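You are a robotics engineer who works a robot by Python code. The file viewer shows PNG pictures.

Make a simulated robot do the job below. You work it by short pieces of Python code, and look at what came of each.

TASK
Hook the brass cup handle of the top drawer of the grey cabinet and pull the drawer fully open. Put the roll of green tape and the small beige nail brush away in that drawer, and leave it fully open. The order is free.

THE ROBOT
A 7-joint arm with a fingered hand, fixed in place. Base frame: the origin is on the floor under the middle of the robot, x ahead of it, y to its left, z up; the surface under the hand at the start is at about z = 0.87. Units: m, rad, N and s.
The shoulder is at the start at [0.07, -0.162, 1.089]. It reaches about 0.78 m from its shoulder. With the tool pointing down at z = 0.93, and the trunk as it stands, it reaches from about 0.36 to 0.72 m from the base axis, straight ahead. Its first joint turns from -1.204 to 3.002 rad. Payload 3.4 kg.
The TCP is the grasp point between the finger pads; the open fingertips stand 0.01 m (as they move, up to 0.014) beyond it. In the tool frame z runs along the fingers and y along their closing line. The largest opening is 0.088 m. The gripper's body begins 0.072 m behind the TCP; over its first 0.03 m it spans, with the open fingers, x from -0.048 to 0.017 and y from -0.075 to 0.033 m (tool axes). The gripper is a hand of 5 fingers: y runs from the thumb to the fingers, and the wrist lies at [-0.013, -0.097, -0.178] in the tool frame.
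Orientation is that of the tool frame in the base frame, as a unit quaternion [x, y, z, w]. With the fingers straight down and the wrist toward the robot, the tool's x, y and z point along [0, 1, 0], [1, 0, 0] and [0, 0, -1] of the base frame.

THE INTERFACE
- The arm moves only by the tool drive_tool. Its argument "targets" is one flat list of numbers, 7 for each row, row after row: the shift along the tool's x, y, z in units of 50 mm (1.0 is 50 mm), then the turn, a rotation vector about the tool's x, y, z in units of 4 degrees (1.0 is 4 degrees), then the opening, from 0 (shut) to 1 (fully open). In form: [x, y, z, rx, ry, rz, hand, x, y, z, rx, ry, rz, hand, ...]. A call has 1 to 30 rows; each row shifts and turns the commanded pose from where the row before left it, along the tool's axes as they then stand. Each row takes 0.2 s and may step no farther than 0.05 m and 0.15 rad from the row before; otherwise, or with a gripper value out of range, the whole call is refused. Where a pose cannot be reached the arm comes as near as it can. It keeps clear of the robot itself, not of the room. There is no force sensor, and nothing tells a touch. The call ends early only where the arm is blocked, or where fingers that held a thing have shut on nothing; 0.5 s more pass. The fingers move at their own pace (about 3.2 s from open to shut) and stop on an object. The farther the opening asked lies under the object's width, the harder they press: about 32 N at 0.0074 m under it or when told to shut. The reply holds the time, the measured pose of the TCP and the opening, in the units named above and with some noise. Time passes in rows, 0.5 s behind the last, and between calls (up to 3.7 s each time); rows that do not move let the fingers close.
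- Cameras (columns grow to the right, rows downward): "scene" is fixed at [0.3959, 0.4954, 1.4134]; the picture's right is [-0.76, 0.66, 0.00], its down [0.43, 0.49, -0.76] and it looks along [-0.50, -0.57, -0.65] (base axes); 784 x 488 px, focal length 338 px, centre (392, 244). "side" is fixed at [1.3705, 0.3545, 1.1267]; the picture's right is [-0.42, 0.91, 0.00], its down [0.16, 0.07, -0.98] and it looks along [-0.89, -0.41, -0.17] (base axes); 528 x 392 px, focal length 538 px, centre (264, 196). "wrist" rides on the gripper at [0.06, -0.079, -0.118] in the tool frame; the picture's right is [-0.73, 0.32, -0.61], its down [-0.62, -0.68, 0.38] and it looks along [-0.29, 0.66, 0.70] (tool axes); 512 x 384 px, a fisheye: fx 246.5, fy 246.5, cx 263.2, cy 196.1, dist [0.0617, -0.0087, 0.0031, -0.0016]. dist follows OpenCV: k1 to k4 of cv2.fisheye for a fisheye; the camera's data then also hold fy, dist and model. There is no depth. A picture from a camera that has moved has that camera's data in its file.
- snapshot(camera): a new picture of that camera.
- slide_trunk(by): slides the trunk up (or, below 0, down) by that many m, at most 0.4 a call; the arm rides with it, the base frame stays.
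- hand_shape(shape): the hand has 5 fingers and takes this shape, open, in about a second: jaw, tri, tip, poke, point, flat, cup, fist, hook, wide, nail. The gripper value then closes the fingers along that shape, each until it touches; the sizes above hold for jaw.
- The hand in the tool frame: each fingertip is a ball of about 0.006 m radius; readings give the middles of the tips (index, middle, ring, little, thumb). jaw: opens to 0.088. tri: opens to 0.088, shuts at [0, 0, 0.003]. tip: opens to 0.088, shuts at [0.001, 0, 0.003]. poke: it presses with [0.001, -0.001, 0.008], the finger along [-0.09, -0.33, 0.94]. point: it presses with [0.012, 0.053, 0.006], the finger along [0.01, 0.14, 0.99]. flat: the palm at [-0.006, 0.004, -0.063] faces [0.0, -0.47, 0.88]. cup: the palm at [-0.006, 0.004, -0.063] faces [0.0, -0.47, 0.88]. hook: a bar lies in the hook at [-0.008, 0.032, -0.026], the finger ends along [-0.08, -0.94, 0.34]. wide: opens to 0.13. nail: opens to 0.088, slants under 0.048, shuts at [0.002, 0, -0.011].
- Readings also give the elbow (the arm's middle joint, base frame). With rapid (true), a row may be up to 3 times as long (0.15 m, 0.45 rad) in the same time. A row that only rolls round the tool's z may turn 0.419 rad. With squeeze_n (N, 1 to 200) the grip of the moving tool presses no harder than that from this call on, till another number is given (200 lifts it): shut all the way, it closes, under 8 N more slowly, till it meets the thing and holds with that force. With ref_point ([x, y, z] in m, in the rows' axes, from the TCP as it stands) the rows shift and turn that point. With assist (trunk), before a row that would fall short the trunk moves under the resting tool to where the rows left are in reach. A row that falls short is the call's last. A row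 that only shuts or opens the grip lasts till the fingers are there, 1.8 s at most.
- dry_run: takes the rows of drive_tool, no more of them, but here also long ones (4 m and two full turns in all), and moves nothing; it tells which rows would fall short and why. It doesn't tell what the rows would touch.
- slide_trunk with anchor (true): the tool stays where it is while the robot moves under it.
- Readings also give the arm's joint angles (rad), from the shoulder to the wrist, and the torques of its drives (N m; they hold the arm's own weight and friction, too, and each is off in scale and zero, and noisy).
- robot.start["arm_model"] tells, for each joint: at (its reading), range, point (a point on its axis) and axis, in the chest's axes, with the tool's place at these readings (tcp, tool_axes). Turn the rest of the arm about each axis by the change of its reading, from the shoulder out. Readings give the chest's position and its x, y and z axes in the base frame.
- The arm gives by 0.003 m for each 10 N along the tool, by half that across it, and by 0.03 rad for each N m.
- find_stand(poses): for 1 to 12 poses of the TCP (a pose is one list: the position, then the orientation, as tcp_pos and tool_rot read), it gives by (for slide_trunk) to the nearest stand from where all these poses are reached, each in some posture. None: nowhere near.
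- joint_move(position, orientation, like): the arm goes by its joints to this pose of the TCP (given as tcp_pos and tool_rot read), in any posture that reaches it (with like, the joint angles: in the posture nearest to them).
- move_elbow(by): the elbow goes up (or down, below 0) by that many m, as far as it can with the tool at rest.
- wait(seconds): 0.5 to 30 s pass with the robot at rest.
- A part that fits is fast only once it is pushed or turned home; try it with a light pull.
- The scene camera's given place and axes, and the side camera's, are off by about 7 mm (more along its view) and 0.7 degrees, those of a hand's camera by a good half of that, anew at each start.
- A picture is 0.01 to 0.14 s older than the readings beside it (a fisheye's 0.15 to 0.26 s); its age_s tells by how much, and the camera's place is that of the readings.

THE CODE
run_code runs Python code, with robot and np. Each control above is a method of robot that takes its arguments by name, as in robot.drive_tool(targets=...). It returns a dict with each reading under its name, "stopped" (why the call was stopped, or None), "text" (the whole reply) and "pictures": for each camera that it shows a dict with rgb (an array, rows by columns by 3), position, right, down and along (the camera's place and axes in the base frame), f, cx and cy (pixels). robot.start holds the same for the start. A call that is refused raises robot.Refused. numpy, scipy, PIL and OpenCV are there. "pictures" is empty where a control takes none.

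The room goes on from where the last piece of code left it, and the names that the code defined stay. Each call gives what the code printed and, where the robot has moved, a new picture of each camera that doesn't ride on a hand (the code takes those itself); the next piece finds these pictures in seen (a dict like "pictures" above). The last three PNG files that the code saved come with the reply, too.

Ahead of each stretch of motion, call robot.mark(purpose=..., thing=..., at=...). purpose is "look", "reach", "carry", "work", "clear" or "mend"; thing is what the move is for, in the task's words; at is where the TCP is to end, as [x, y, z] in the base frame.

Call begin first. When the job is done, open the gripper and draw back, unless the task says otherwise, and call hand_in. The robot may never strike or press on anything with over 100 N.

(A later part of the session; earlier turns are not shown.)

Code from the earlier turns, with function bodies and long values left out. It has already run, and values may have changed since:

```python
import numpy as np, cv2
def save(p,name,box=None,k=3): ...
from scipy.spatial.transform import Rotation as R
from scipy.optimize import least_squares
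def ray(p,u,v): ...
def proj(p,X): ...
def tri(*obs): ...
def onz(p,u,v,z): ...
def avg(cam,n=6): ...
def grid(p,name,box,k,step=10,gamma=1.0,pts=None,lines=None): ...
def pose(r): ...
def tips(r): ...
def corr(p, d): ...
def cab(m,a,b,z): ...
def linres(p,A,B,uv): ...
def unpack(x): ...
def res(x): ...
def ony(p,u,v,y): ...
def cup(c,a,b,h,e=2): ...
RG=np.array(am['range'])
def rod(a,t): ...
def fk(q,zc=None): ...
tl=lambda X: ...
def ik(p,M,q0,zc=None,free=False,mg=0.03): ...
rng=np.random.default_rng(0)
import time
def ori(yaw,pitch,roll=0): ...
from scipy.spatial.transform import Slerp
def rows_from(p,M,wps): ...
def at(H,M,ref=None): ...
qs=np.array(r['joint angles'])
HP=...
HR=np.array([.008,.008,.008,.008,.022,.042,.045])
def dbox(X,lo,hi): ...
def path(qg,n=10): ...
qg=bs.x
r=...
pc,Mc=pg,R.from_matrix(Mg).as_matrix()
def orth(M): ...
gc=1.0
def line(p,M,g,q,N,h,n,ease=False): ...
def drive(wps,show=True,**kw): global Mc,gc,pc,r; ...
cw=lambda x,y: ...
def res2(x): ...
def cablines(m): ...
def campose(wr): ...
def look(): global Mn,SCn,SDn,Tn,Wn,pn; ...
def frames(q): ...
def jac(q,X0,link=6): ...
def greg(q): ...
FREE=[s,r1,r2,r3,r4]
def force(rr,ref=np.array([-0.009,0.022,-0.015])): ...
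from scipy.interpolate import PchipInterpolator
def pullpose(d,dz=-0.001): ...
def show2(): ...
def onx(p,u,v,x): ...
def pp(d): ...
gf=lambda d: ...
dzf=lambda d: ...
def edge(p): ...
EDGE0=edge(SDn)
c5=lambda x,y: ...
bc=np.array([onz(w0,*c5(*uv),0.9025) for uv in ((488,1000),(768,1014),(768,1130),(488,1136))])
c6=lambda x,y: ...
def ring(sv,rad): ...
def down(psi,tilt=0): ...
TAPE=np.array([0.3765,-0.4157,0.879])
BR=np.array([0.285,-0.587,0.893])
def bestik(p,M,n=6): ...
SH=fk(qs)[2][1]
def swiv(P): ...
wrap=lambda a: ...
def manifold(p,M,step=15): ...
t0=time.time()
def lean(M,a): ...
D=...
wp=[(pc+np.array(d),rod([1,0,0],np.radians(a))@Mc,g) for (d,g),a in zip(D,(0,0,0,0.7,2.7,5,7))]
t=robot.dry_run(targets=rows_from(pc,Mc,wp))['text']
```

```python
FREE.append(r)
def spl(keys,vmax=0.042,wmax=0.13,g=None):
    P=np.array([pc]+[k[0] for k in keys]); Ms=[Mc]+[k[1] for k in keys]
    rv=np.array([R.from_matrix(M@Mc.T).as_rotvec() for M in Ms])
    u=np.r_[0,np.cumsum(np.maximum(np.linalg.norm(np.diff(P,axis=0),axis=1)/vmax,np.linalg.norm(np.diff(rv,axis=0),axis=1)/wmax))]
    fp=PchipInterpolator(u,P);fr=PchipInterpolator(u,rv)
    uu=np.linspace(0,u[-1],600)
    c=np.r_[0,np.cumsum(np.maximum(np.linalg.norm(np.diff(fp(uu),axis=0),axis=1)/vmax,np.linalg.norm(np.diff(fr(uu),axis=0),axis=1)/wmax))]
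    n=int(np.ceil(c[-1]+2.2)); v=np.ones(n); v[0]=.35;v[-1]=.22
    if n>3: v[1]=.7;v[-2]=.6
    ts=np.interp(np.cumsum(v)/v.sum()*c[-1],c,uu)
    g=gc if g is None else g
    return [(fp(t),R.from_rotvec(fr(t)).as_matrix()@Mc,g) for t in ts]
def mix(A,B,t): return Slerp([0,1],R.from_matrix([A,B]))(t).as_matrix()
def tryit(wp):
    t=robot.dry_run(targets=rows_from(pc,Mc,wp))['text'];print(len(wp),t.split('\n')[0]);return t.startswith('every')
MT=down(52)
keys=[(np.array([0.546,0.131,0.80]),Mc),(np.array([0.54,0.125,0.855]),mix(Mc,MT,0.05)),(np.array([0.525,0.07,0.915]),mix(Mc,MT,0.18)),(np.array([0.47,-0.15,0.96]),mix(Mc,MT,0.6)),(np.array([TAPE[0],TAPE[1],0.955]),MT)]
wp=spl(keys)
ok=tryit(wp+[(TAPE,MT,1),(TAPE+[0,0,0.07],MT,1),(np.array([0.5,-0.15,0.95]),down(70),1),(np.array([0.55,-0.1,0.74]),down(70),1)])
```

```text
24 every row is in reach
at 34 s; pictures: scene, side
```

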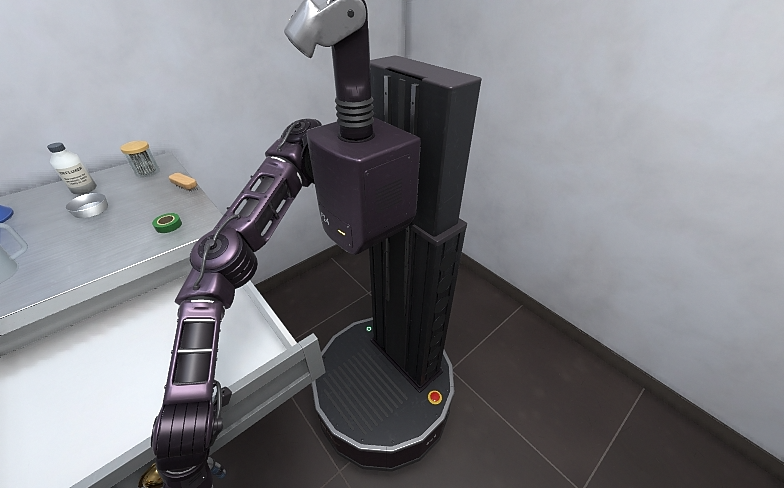

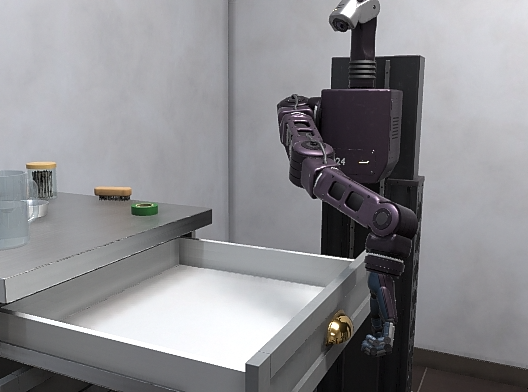

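```python
GT=TAPE+0.005*MT[:,0]
keys[-1]=(np.array([GT[0],GT[1],0.945]),MT)
wp=spl(keys)
print([round(float(min((dbox(p+HP@M.T,[0.25,0.08,0.69],[0.85,0.102,0.83])-HR).min(),(dbox(p+HP@M.T,[0.5,0.1,0.745],[0.6,0.132,0.785])-HR).min())),3) for p,M,g in wp])
if tryit(wp):
    robot.mark(purpose='reach',thing='roll of green tape',at=[float(v) for v in GT])
    drive(wp)
    if r['stopped'] is None:
        r=robot.hand_shape(shape='jaw'); gc=1.0; print(r['text']); FREE.append(r)
look()
def circ(c,rad): 
    t=np.linspace(0,2*np.pi,40); return np.array(c)+rad*np.stack([np.cos(t),np.sin(t),0*t],1)
grid(Wn,'c.png',(0,0,512,384),2.3,step=20,gamma=0.9,pts=proj(Wn,Tn),lines=[proj(Wn,circ([TAPE[0],TAPE[1],0.889],0.0306))])
grid(SDn,'b.png',(80,120,220,240),7,gamma=0.7,pts=proj(SDn,Tn),lines=[proj(SDn,circ([TAPE[0],TAPE[1],z],0.0306)) for z in (0.889,0.87)])
```

```text
[0.018, 0.018, 0.029, 0.045, 0.052, 0.069, 0.086, 0.105, 0.13, 0.159, 0.19, 0.221, 0.253, 0.286, 0.321, 0.355, 0.389, 0.424, 0.444, 0.451]
20 every row is in reach
time_s: 38.6
tcp_pos: [0.3708, -0.4138, 0.9443]
tool_rot: [0.325, 0.946, -0.001, 0.001]
width: 0.0398
shape: hook
fingertips: [[0.007, 0.0278, -0.0142], [-0.0085, 0.0312, -0.0087], [-0.0241, 0.0254, -0.0131], [-0.0393, 0.0177, -0.0262], [0.0419, 0.0394, -0.0345]]
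joint angles: [1.911, 1.693, -1.744, 1.71, -1.091, 1.328, 2.232]
joint torques: [3.68, -4.49, 5.62, -0.42, 0.43, -0.37, -0.04]
elbow: [0.0616, -0.4722, 1.0804]
joints allow a turn about the tool's z of: [0.524, -0.175]
trunk travel left (down, up): [-0.575, 0.365]
chest position: [-0.0002, -0.0031, 1.0881]
chest axes: [[1.0, 0.0, 0.0001], [0.0, 1.0, 0.0026], [-0.0001, -0.0026, 1.0]]
stopped None err [-0.0018 -0.0012 -0.0007] [-0.15 -0.07  0.08]
time_s: 39.5
tcp_pos: [0.3713, -0.4136, 0.9439]
tool_rot: [0.325, 0.946, 0.0, 0.0]
width: 0.0829
shape: jaw
fingertips: [[0.005, 0.0491, 0.0023], [-0.0108, 0.0475, 0.0027], [-0.0226, 0.0491, 0.0006], [-0.0365, 0.0468, -0.0164], [0.0058, -0.0461, 0.0029]]
joint angles: [1.909, 1.691, -1.745, 1.709, -1.087, 1.326, 2.231]
joint torques: [4.18, -4.33, 6.1, -0.6, 0.33, -0.26, -0.03]
elbow: [0.0629, -0.4713, 1.078]
trunk travel left (down, up): [-0.575, 0.365]
chest position: [-0.0002, -0.0032, 1.0881]
chest axes: [[1.0, 0.0, 0.0001], [0.0, 1.0, 0.0026], [-0.0001, -0.0026, 1.0]]
at 39 s; pictures: scene, side, c.png, b.png
```

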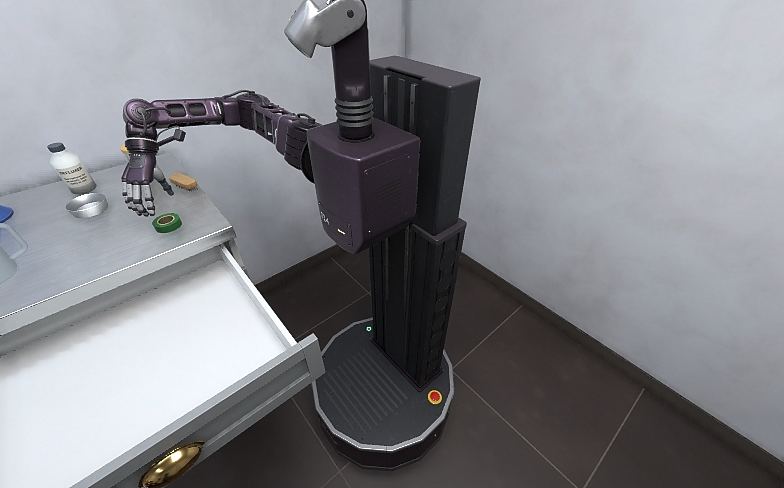

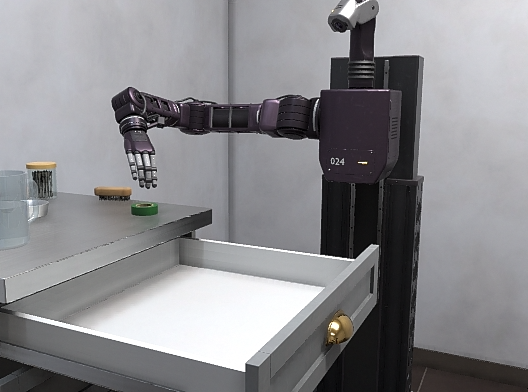

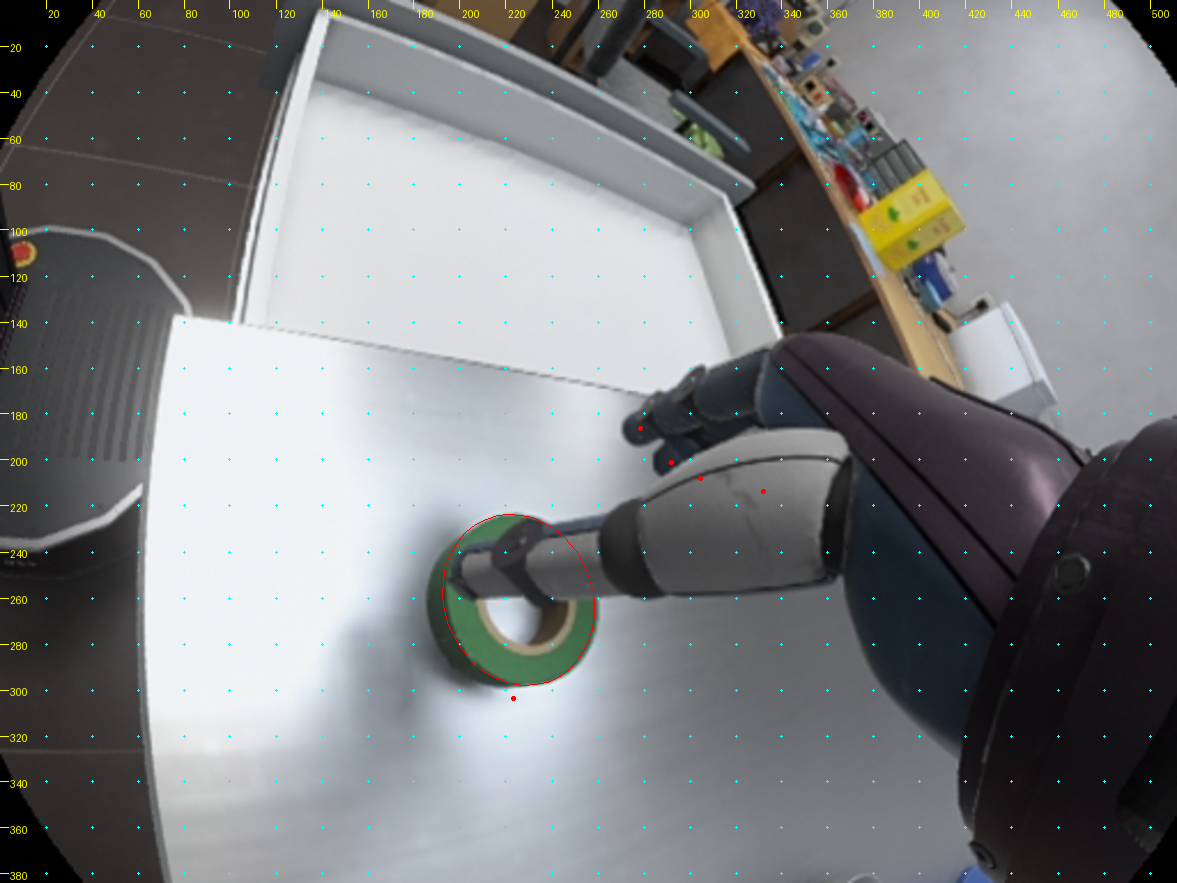

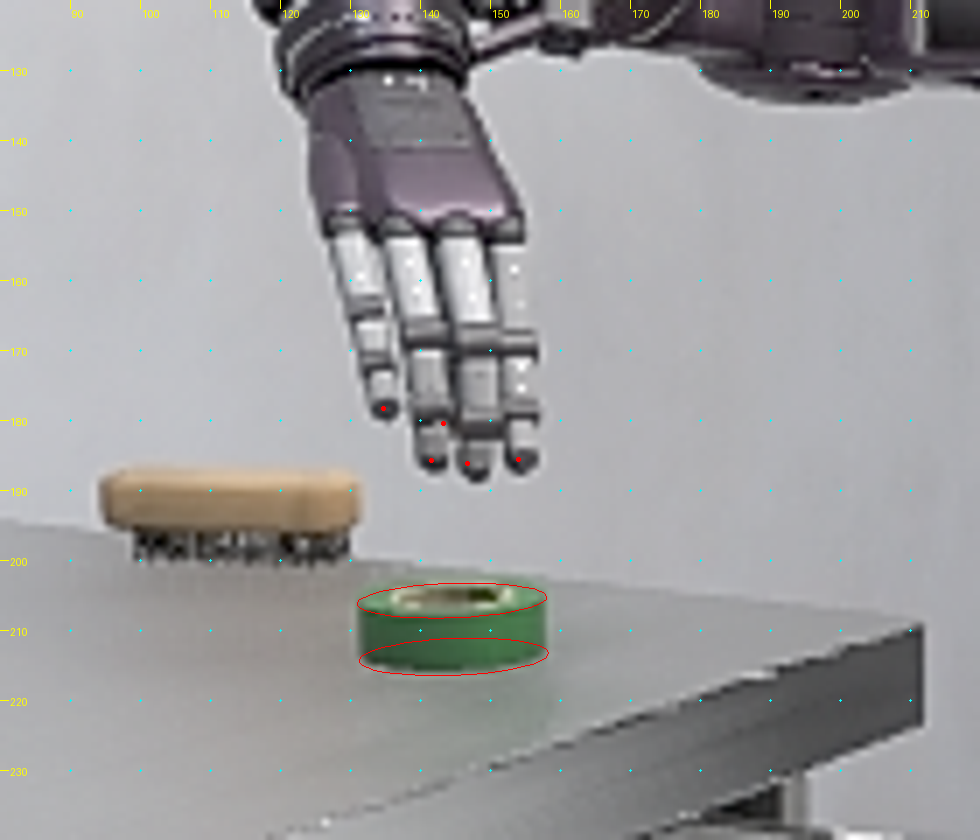

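```python
Wt,SCt,SDt=Wn,SCn,SDn
G=np.array([GT[0]+0.0007,GT[1]+0.0005,0.8865])
drive(spl([(G,MT)],vmax=0.025),show=False); print(r['fingertips'],force(r)); rb=r
drive([(pc,Mc,0.55)],squeeze_n=12); print(force(r))
look()
grid(Wn,'c.png',(120,100,420,384),3,step=20,gamma=0.9,pts=proj(Wn,Tn))
grid(SDn,'b.png',(80,150,220,240),7,gamma=0.7,pts=proj(SDn,Tn))
grid(Wt,'a.png',(90,0,370,170),5,gamma=1.8)
```

```text
stopped None err [-0.0012 -0.0007  0.0018] [0.   0.   0.08]
[[0.005, 0.0491, 0.0023], [-0.0091, 0.0491, 0.0027], [-0.0228, 0.0509, 0.0001], [-0.036, 0.0472, -0.0161], [0.0003, -0.0496, 0.0013]] (array([-0.4,  0.1,  0.7]), array([-0.27,  0.22,  0.18,  0.08,  0.01, -0.03, -0.03]))
time_s: 42.7
tcp_pos: [0.3719, -0.4126, 0.8885]
tool_rot: [0.325, 0.946, 0.0, 0.0]
width: 0.055
shape: jaw
fingertips: [[0.0054, 0.0343, 0.0031], [-0.0088, 0.0353, 0.0027], [-0.0225, 0.031, 0.0005], [-0.0355, 0.0315, -0.01], [0.0012, -0.0325, 0.0027]]
joint angles: [1.803, 1.695, -1.847, 1.712, -1.07, 1.145, 2.126]
joint torques: [3.78, -2.86, 6.23, -0.3, 0.37, -0.25, -0.02]
elbow: [0.0611, -0.4732, 1.0781]
joints allow a turn about the tool's z of: [0.524, -0.349]
trunk travel left (down, up): [-0.575, 0.365]
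chest position: [-0.0001, -0.0032, 1.0881]
chest axes: [[1.0, 0.0, 0.0], [0.0, 1.0, 0.0026], [0.0, -0.0026, 1.0]]
stopped None err [-0.0014 -0.0005  0.002 ] [0.   0.   0.08]
(array([-0.6, -0.2,  0.3]), array([ 0.05, -0.41,  0.19, -0.05, -0.04,  0.05, -0.02]))
at 43 s; pictures: scene, side, c.png, b.png, a.png
```

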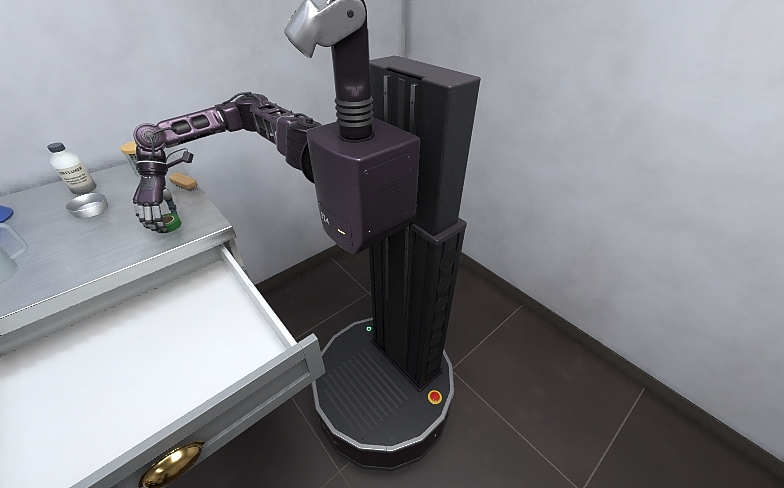

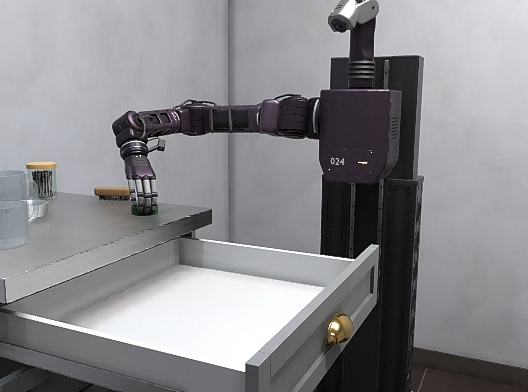

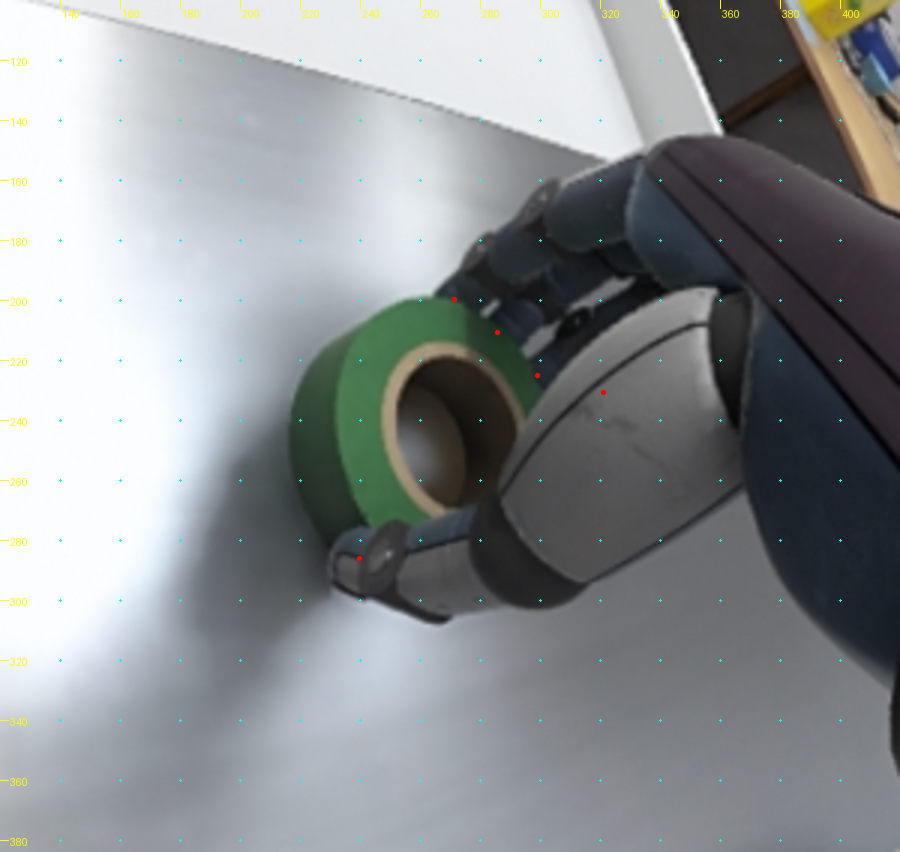

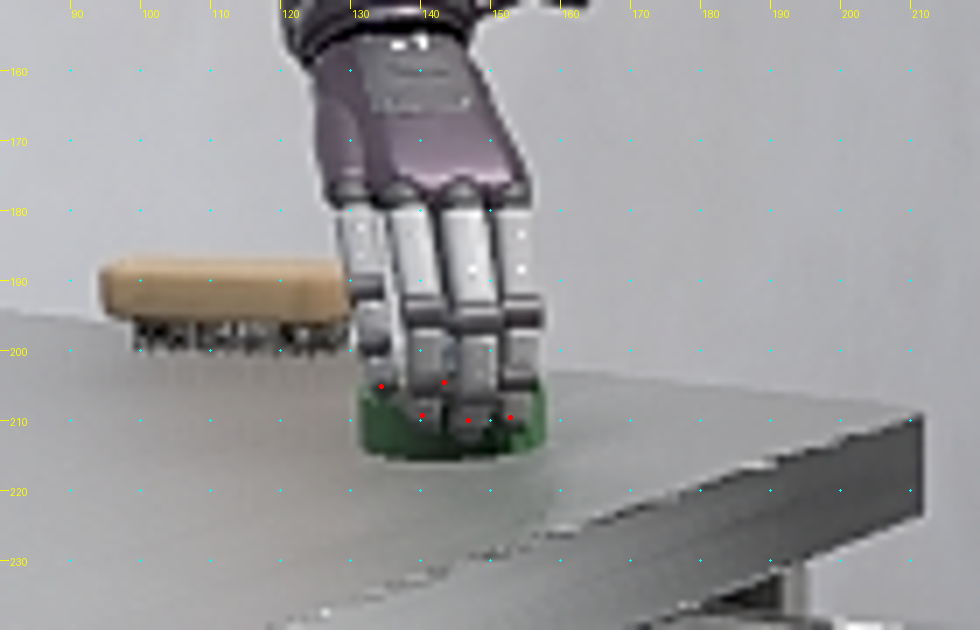

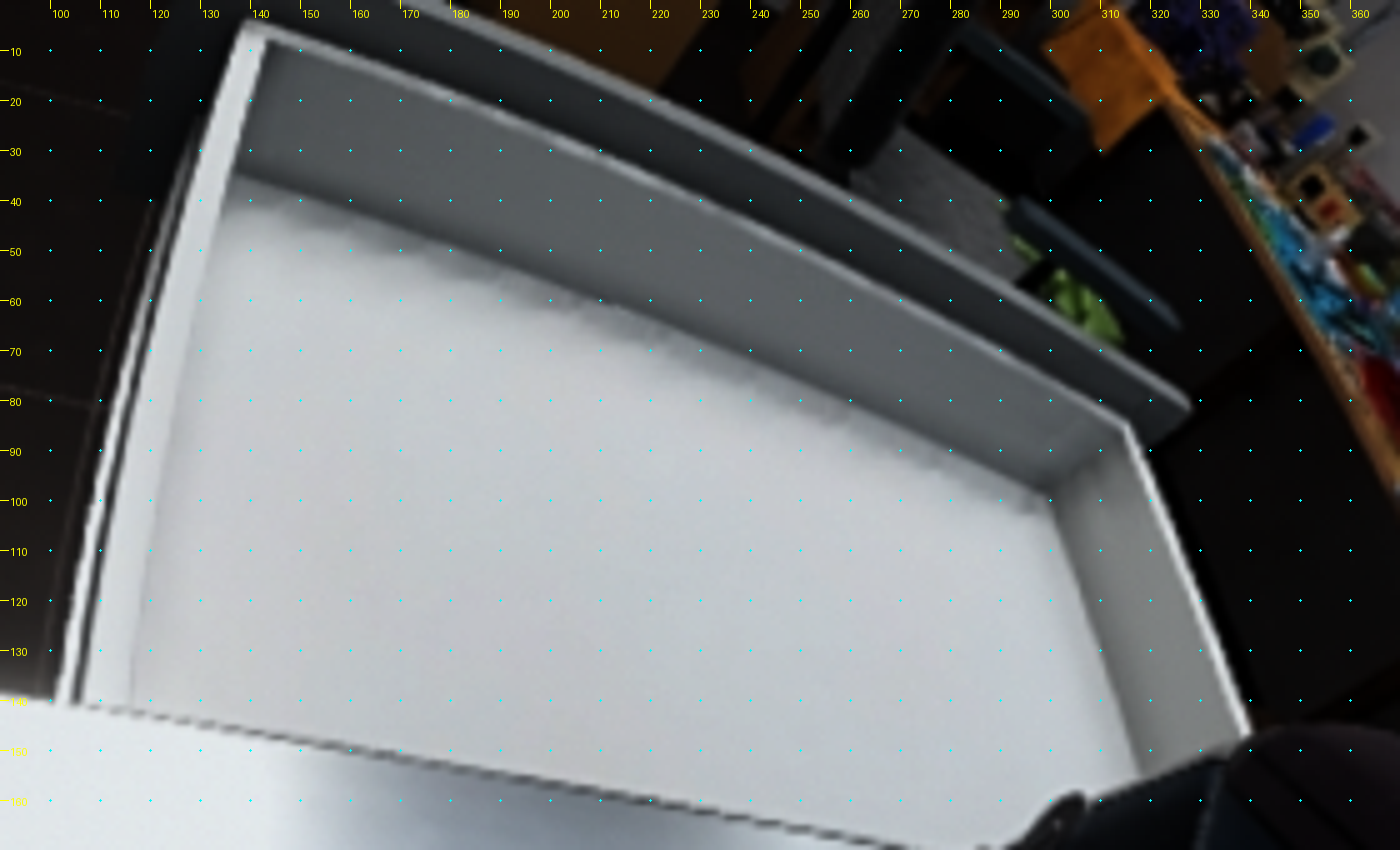

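```python
def plane(p,a,b):
    o,d=ray(p,*a);_,e=ray(p,*b);n=np.cross(d,e);return o,n/np.linalg.norm(n)
def onpl(p,uv,pl):
    o,d=ray(p,*uv);return (o+d*((pl[0]-o)@pl[1])/(d@pl[1])).round(4)
grid(SDn,'b.png',(160,225,385,310),6,gamma=1.5)
grid(SCn,'a.png',(180,230,330,390),7,gamma=2.5)
pl=plane(Wt,(116,142),(127,70))
print('floor',onpl(SDn,(179,265),pl),onpl(SDn,(326,287),pl))
pl=plane(Wt,(103.7,140.5),(143.3,8.3))
print('wall top',onpl(SDn,(200,240),pl),onpl(SDn,(345,260.3),pl))
print(onz(Wt,143.3,8.3,0.8),onz(Wt,314.5,85.5,0.8))
for y in (0.065,0.07): print(ony(Wt,137,34,y),ony(Wt,300,99,y))
print(onx(SDn,326,287,0.29),onx(SDn,179,265,0.29))
```

```text
floor [ 0.3027 -0.3748  0.7317] [0.2994 0.0023 0.7322]
wall top [ 0.2777 -0.329   0.7942] [0.2932 0.041  0.7956]
[0.2945 0.07   0.8   ] [0.7981 0.073  0.8   ]
[0.3019 0.065  0.7399] [0.7933 0.065  0.7381]
[0.3022 0.07   0.7368] [0.7985 0.07   0.7349]
[ 0.29   -0.0008  0.7287] [ 0.29   -0.3835  0.727 ]
at 43 s; pictures: b.png, a.png
```

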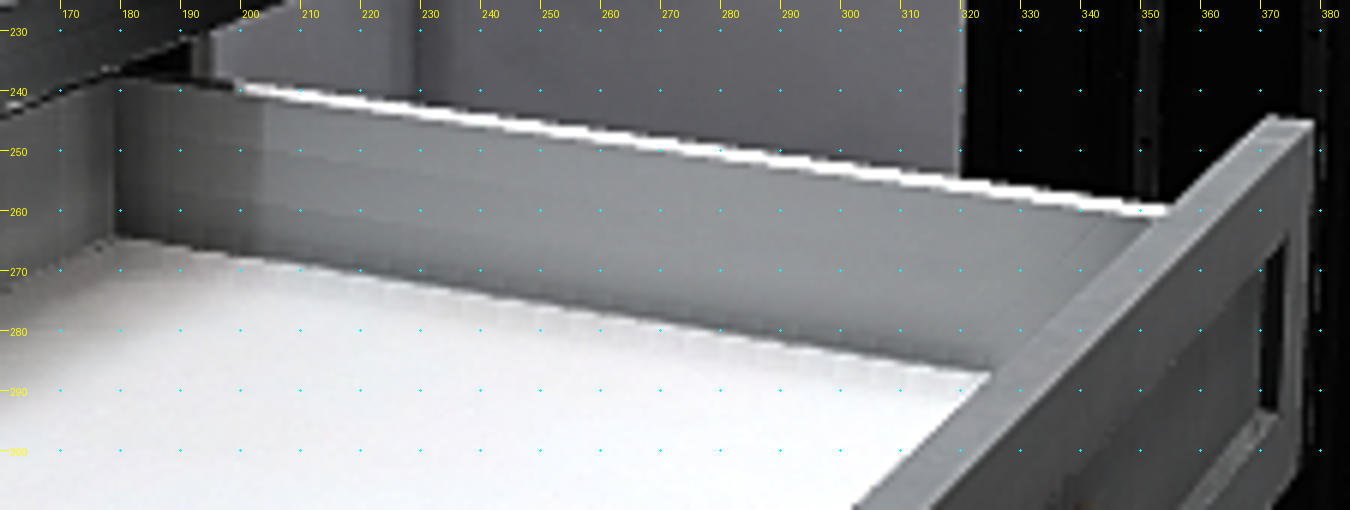

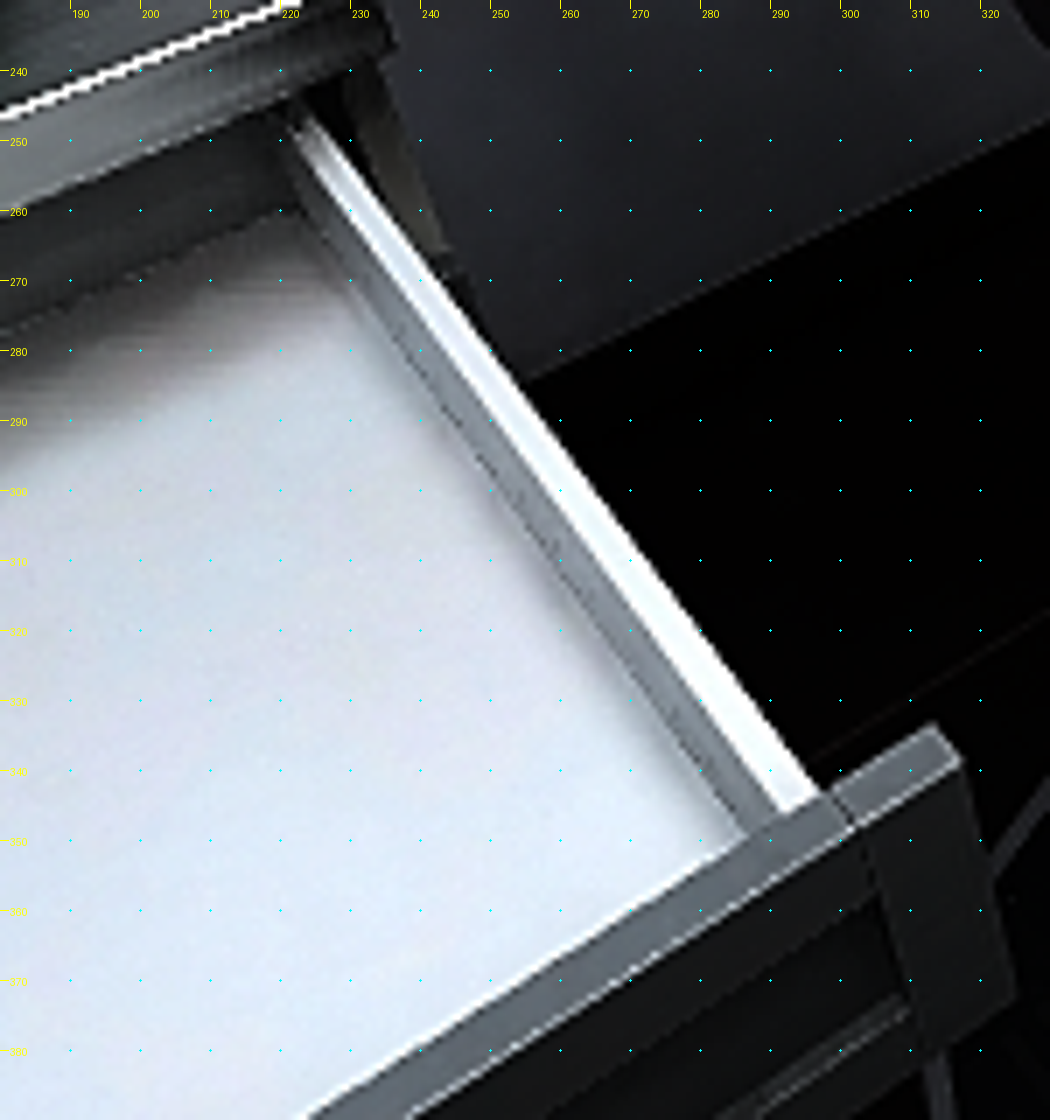

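```python
print(tri((SCn,221.5,259.5),(SDn,179,264.5)))
MD=down(62); PT_=np.array([0.585,-0.08,0.757])
keys=[(pc+[0.002,0.004,0.035],MT),(np.array([0.43,-0.32,0.95]),mix(MT,MD,.3)),(np.array([0.525,-0.17,0.925]),mix(MT,MD,.75)),(np.array([0.578,-0.09,0.83]),MD),(PT_,MD)]
wp=spl(keys,vmax=0.034)
if tryit(wp):
    robot.mark(purpose='carry',thing='roll of green tape',at=[0.585,-0.08,0.751])
    drive(wp); print(force(r))
look()
c=pn+Mn@np.array([-0.005,0.001,0])
grid(Wn,'c.png',(120,100,420,384),3,step=20,gamma=0.9,pts=proj(Wn,Tn))
u=proj(SDn,c).astype(int)
grid(SDn,'b.png',(u[0]-50,u[1]-50,u[0]+50,u[1]+35),10,gamma=0.9,pts=proj(SDn,Tn),lines=[proj(SDn,circ([c[0],c[1],0.733],0.0306))])
```

```text
(array([ 0.2994, -0.377 ,  0.7317]), [0.0, 0.0])
19 every row is in reach
time_s: 47.4
tcp_pos: [0.5841, -0.0797, 0.756]
tool_rot: [0.244, 0.97, -0.001, -0.001]
width: 0.0553
shape: jaw
fingertips: [[0.0054, 0.0343, 0.0031], [-0.0087, 0.035, 0.0047], [-0.0225, 0.031, 0.0005], [-0.0355, 0.0315, -0.01], [0.0005, -0.0332, 0.0026]]
joint angles: [1.41, 0.543, -1.857, 1.197, -1.15, 0.618, 2.464]
joint torques: [13.83, 1.31, 5.55, -0.65, 0.14, -0.38, -0.01]
elbow: [0.3446, -0.2985, 1.0365]
joints allow a turn about the tool's z of: [0.175, -0.698]
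trunk travel left (down, up): [-0.575, 0.365]
chest position: [0.0017, -0.0018, 1.0879]
chest axes: [[1.0, 0.0, -0.0012], [0.0, 1.0, 0.0015], [0.0012, -0.0015, 1.0]]
stopped None err [-0.0009  0.0003 -0.001 ] [-0.08  0.14 -0.24]
(array([-0.1,  0.5, -0.3]), array([-0.03,  0.08,  0.02,  0.07, -0.01, -0.01, -0.01]))
at 47 s; pictures: scene, side, c.png, b.png
```

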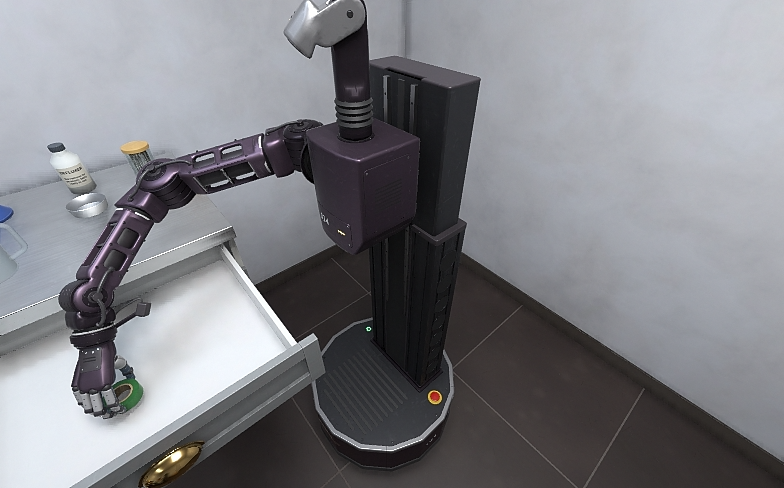

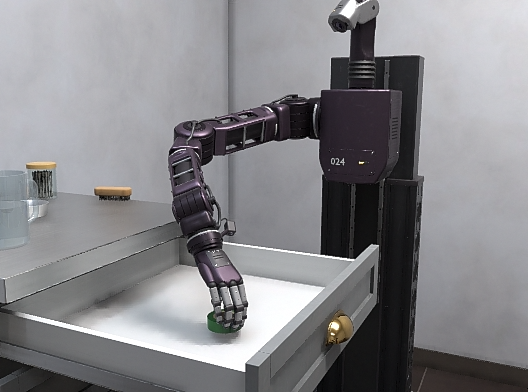

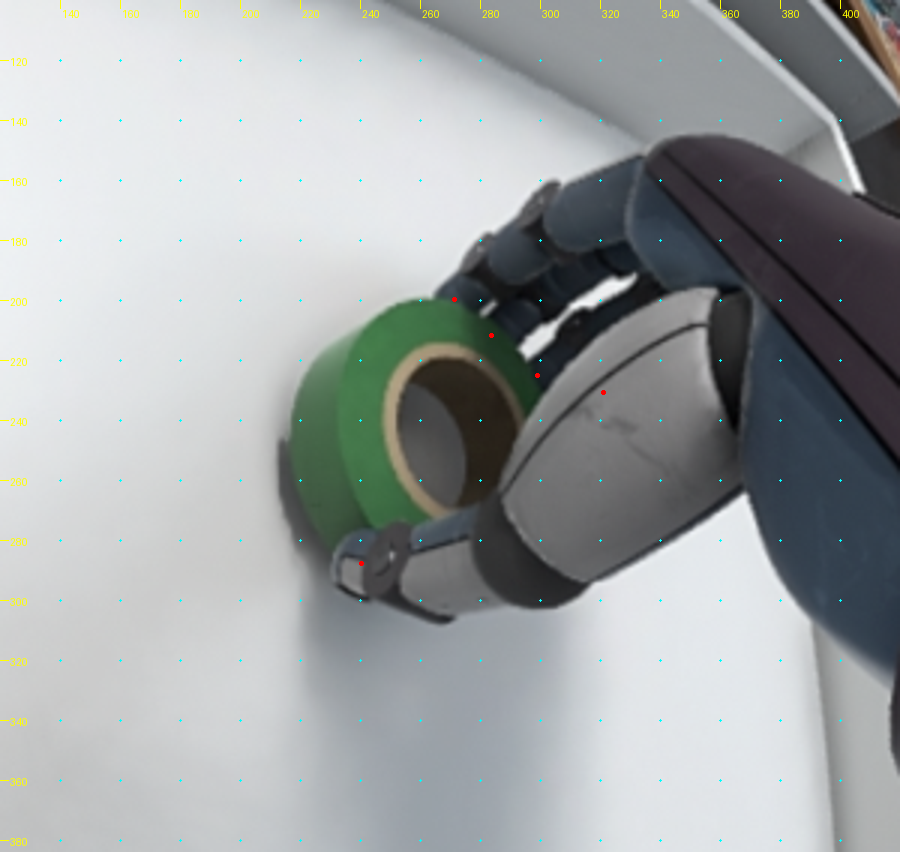

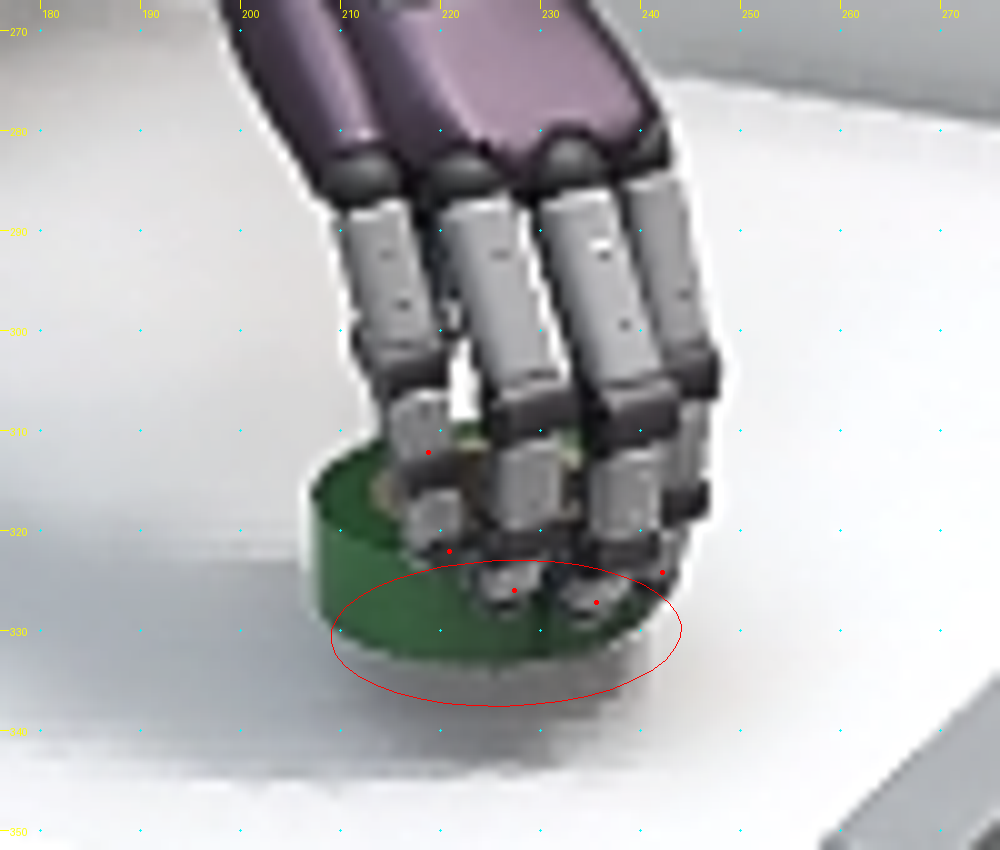

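```python
FREE.append(r)
drive([(pc+[0,0,-e],Mc,gc) for e in (0.004,0.0075)],show=False); print(force(r),r['tcp_pos'],r['joint torques'])
k=0
while force(r)[0][2]<1.2 and k<2:
    drive([(pc+[0,0,-0.002],Mc,gc)],show=False); print(force(r),r['tcp_pos'],r['joint torques']);k+=1
look()
grid(Wn,'c.png',(120,100,420,384),3,step=20,gamma=0.9,pts=proj(Wn,Tn))
grid(SDn,'b.png',(u[0]-50,u[1]-50,u[0]+50,u[1]+35),10,gamma=0.9,pts=proj(SDn,Tn))
```

```text
stopped None err [ 0.0009 -0.0004  0.0013] [ 0.03  0.11 -0.13]
(array([-1.4, -1. ,  1.4]), array([-0.16, -0.13,  0.34, -0.22,  0.03,  0.04, -0.03])) [0.5859, -0.0804, 0.7508] [13.22, 0.43, 5.75, -0.81, 0.18, -0.48, -0.03]
at 48 s; pictures: scene, side, c.png, b.png
```

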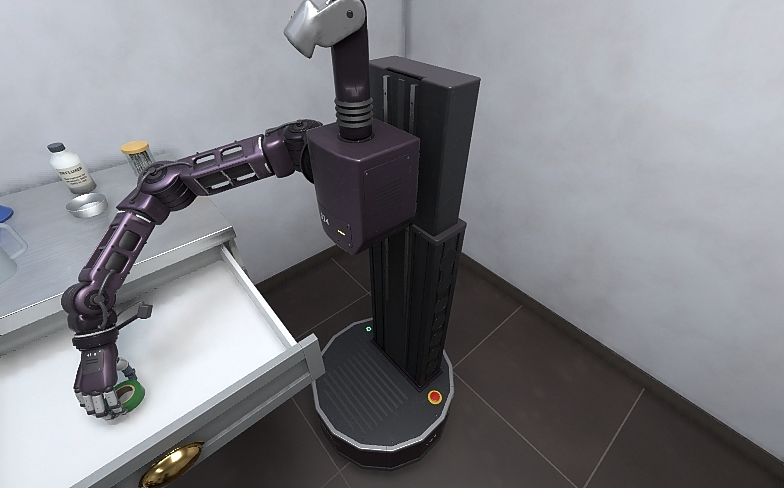

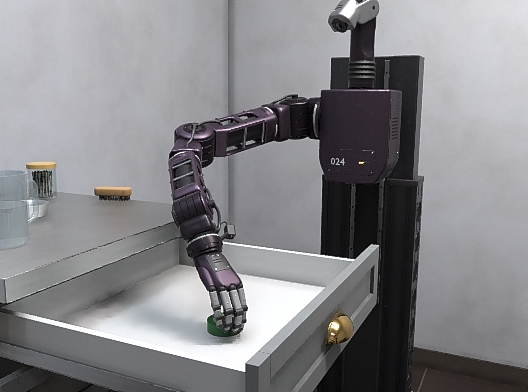

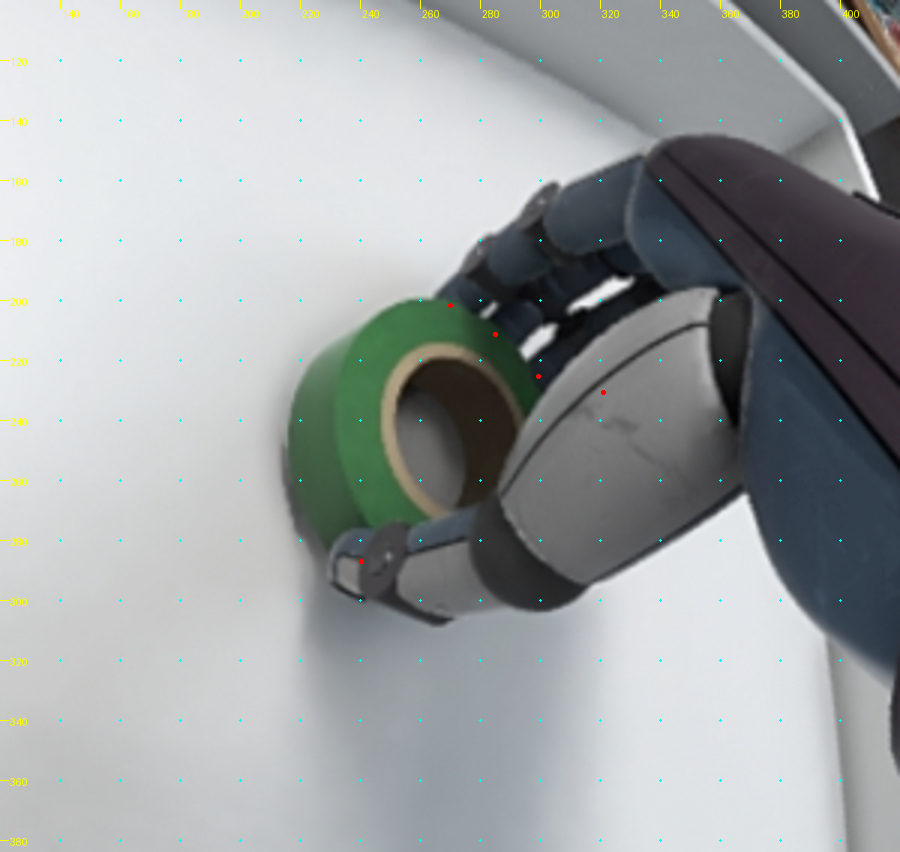

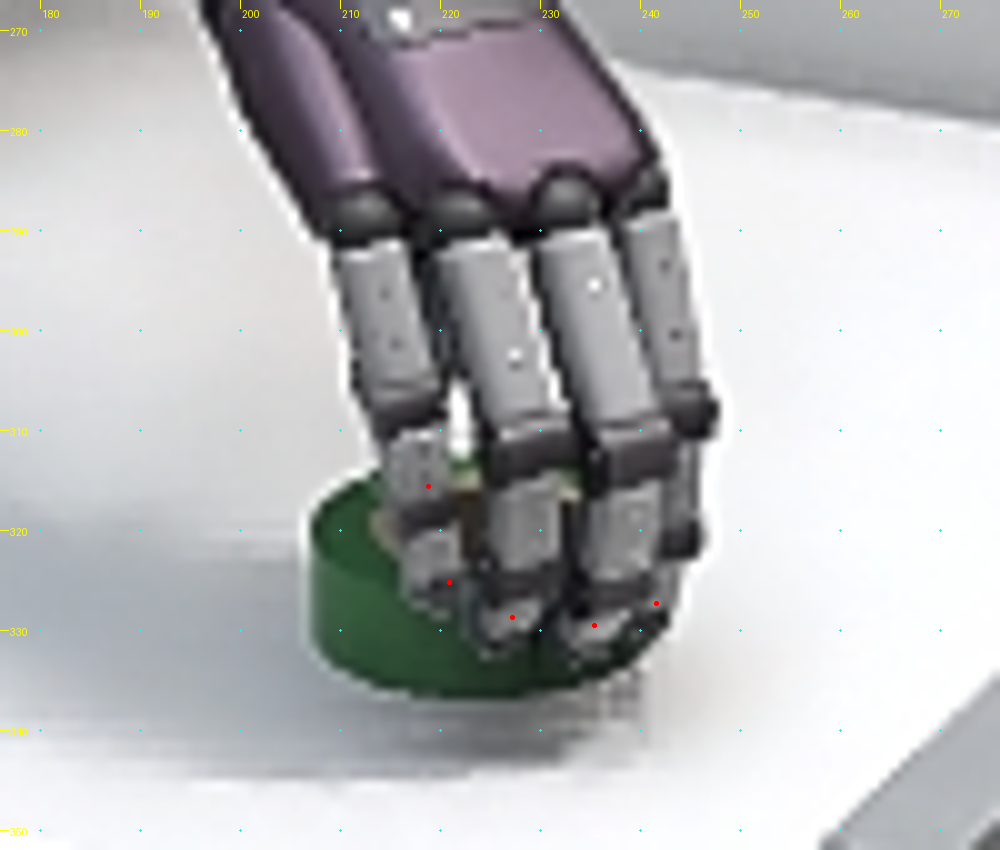

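```python
robot.mark(purpose='clear',thing='roll of green tape',at=[0.58,-0.085,0.83])
drive([(pc,Mc,0.92)],show=False); print(r['width'],r['fingertips'])
MB=down(18.5); GB=np.array([0.285,-0.587,0.895])+0.004*MB[:,0]
keys=[(pc+[-0.002,-0.002,0.05],MD),(np.array([0.54,-0.15,0.9]),mix(MD,MB,.05)),(np.array([0.43,-0.36,0.975]),mix(MD,MB,.45)),(np.array([GB[0],GB[1],0.955]),MB)]
wp=spl(keys,vmax=0.04)
wp=[(p,M,0.92 if i<6 else max(0.74,0.92-0.045*(i-5))) for i,(p,M,g) in enumerate(wp)]
MD2=down(66);PB=np.array([0.465,-0.08,0.757])
if tryit(wp+[(GB,MB,.7),(GB+[0,0,.05],MB,.7),(np.array([0.4,-0.3,0.96]),mix(MB,MD2,.7),.7),(np.array([0.45,-0.14,0.92]),MD2,.7),(PB,MD2,.7)]):
    robot.mark(purpose='reach',thing='small beige nail brush',at=[float(v) for v in GB])
    drive(wp); FREE.append(r)
    look()
    grid(Wn,'c.png',(60,60,420,384),3,step=20,gamma=0.9,pts=proj(Wn,Tn),lines=[proj(Wn,np.vstack([bc,bc[:1]]))])
    grid(SDn,'b.png',(60,120,180,220),8,gamma=0.8,pts=proj(SDn,Tn),lines=[proj(SDn,np.vstack([bc,bc[:1]]))])
```

```text
stopped None err [ 0.0009 -0.0004  0.0016] [-0.08  0.14 -0.24]
0.0785 [[0.0054, 0.0462, 0.0029], [-0.0104, 0.047, 0.0029], [-0.0223, 0.046, 0.001], [-0.0357, 0.0429, -0.0146], [0.0012, -0.0465, 0.0011]]
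25 every row is in reach
time_s: 53.6
tcp_pos: [0.2834, -0.5855, 0.9529]
tool_rot: [0.583, 0.813, 0.0, -0.003]
width: 0.0649
shape: jaw
fingertips: [[0.0051, 0.0382, 0.0047], [-0.0095, 0.039, 0.0027], [-0.023, 0.0389, 0.0008], [-0.0356, 0.0397, -0.012], [-0.0005, -0.0385, 0.0024]]
joint angles: [1.707, 1.902, -1.478, 1.342, -1.166, 1.368, 2.243]
joint torques: [-0.02, -2.26, 5.89, 0.24, 0.28, -0.33, 0.0]
elbow: [-0.003, -0.4642, 1.081]
joints allow a turn about the tool's z of: [0.524, -0.175]
trunk travel left (down, up): [-0.575, 0.365]
chest position: [-0.0014, -0.0037, 1.0911]
chest axes: [[1.0, 0.0, 0.0005], [0.0, 1.0, 0.0029], [-0.0005, -0.0029, 1.0]]
stopped None err [-0.0003 -0.0023 -0.0021] [0.2  0.28 0.21]
at 54 s; pictures: scene, side, c.png, b.png
```

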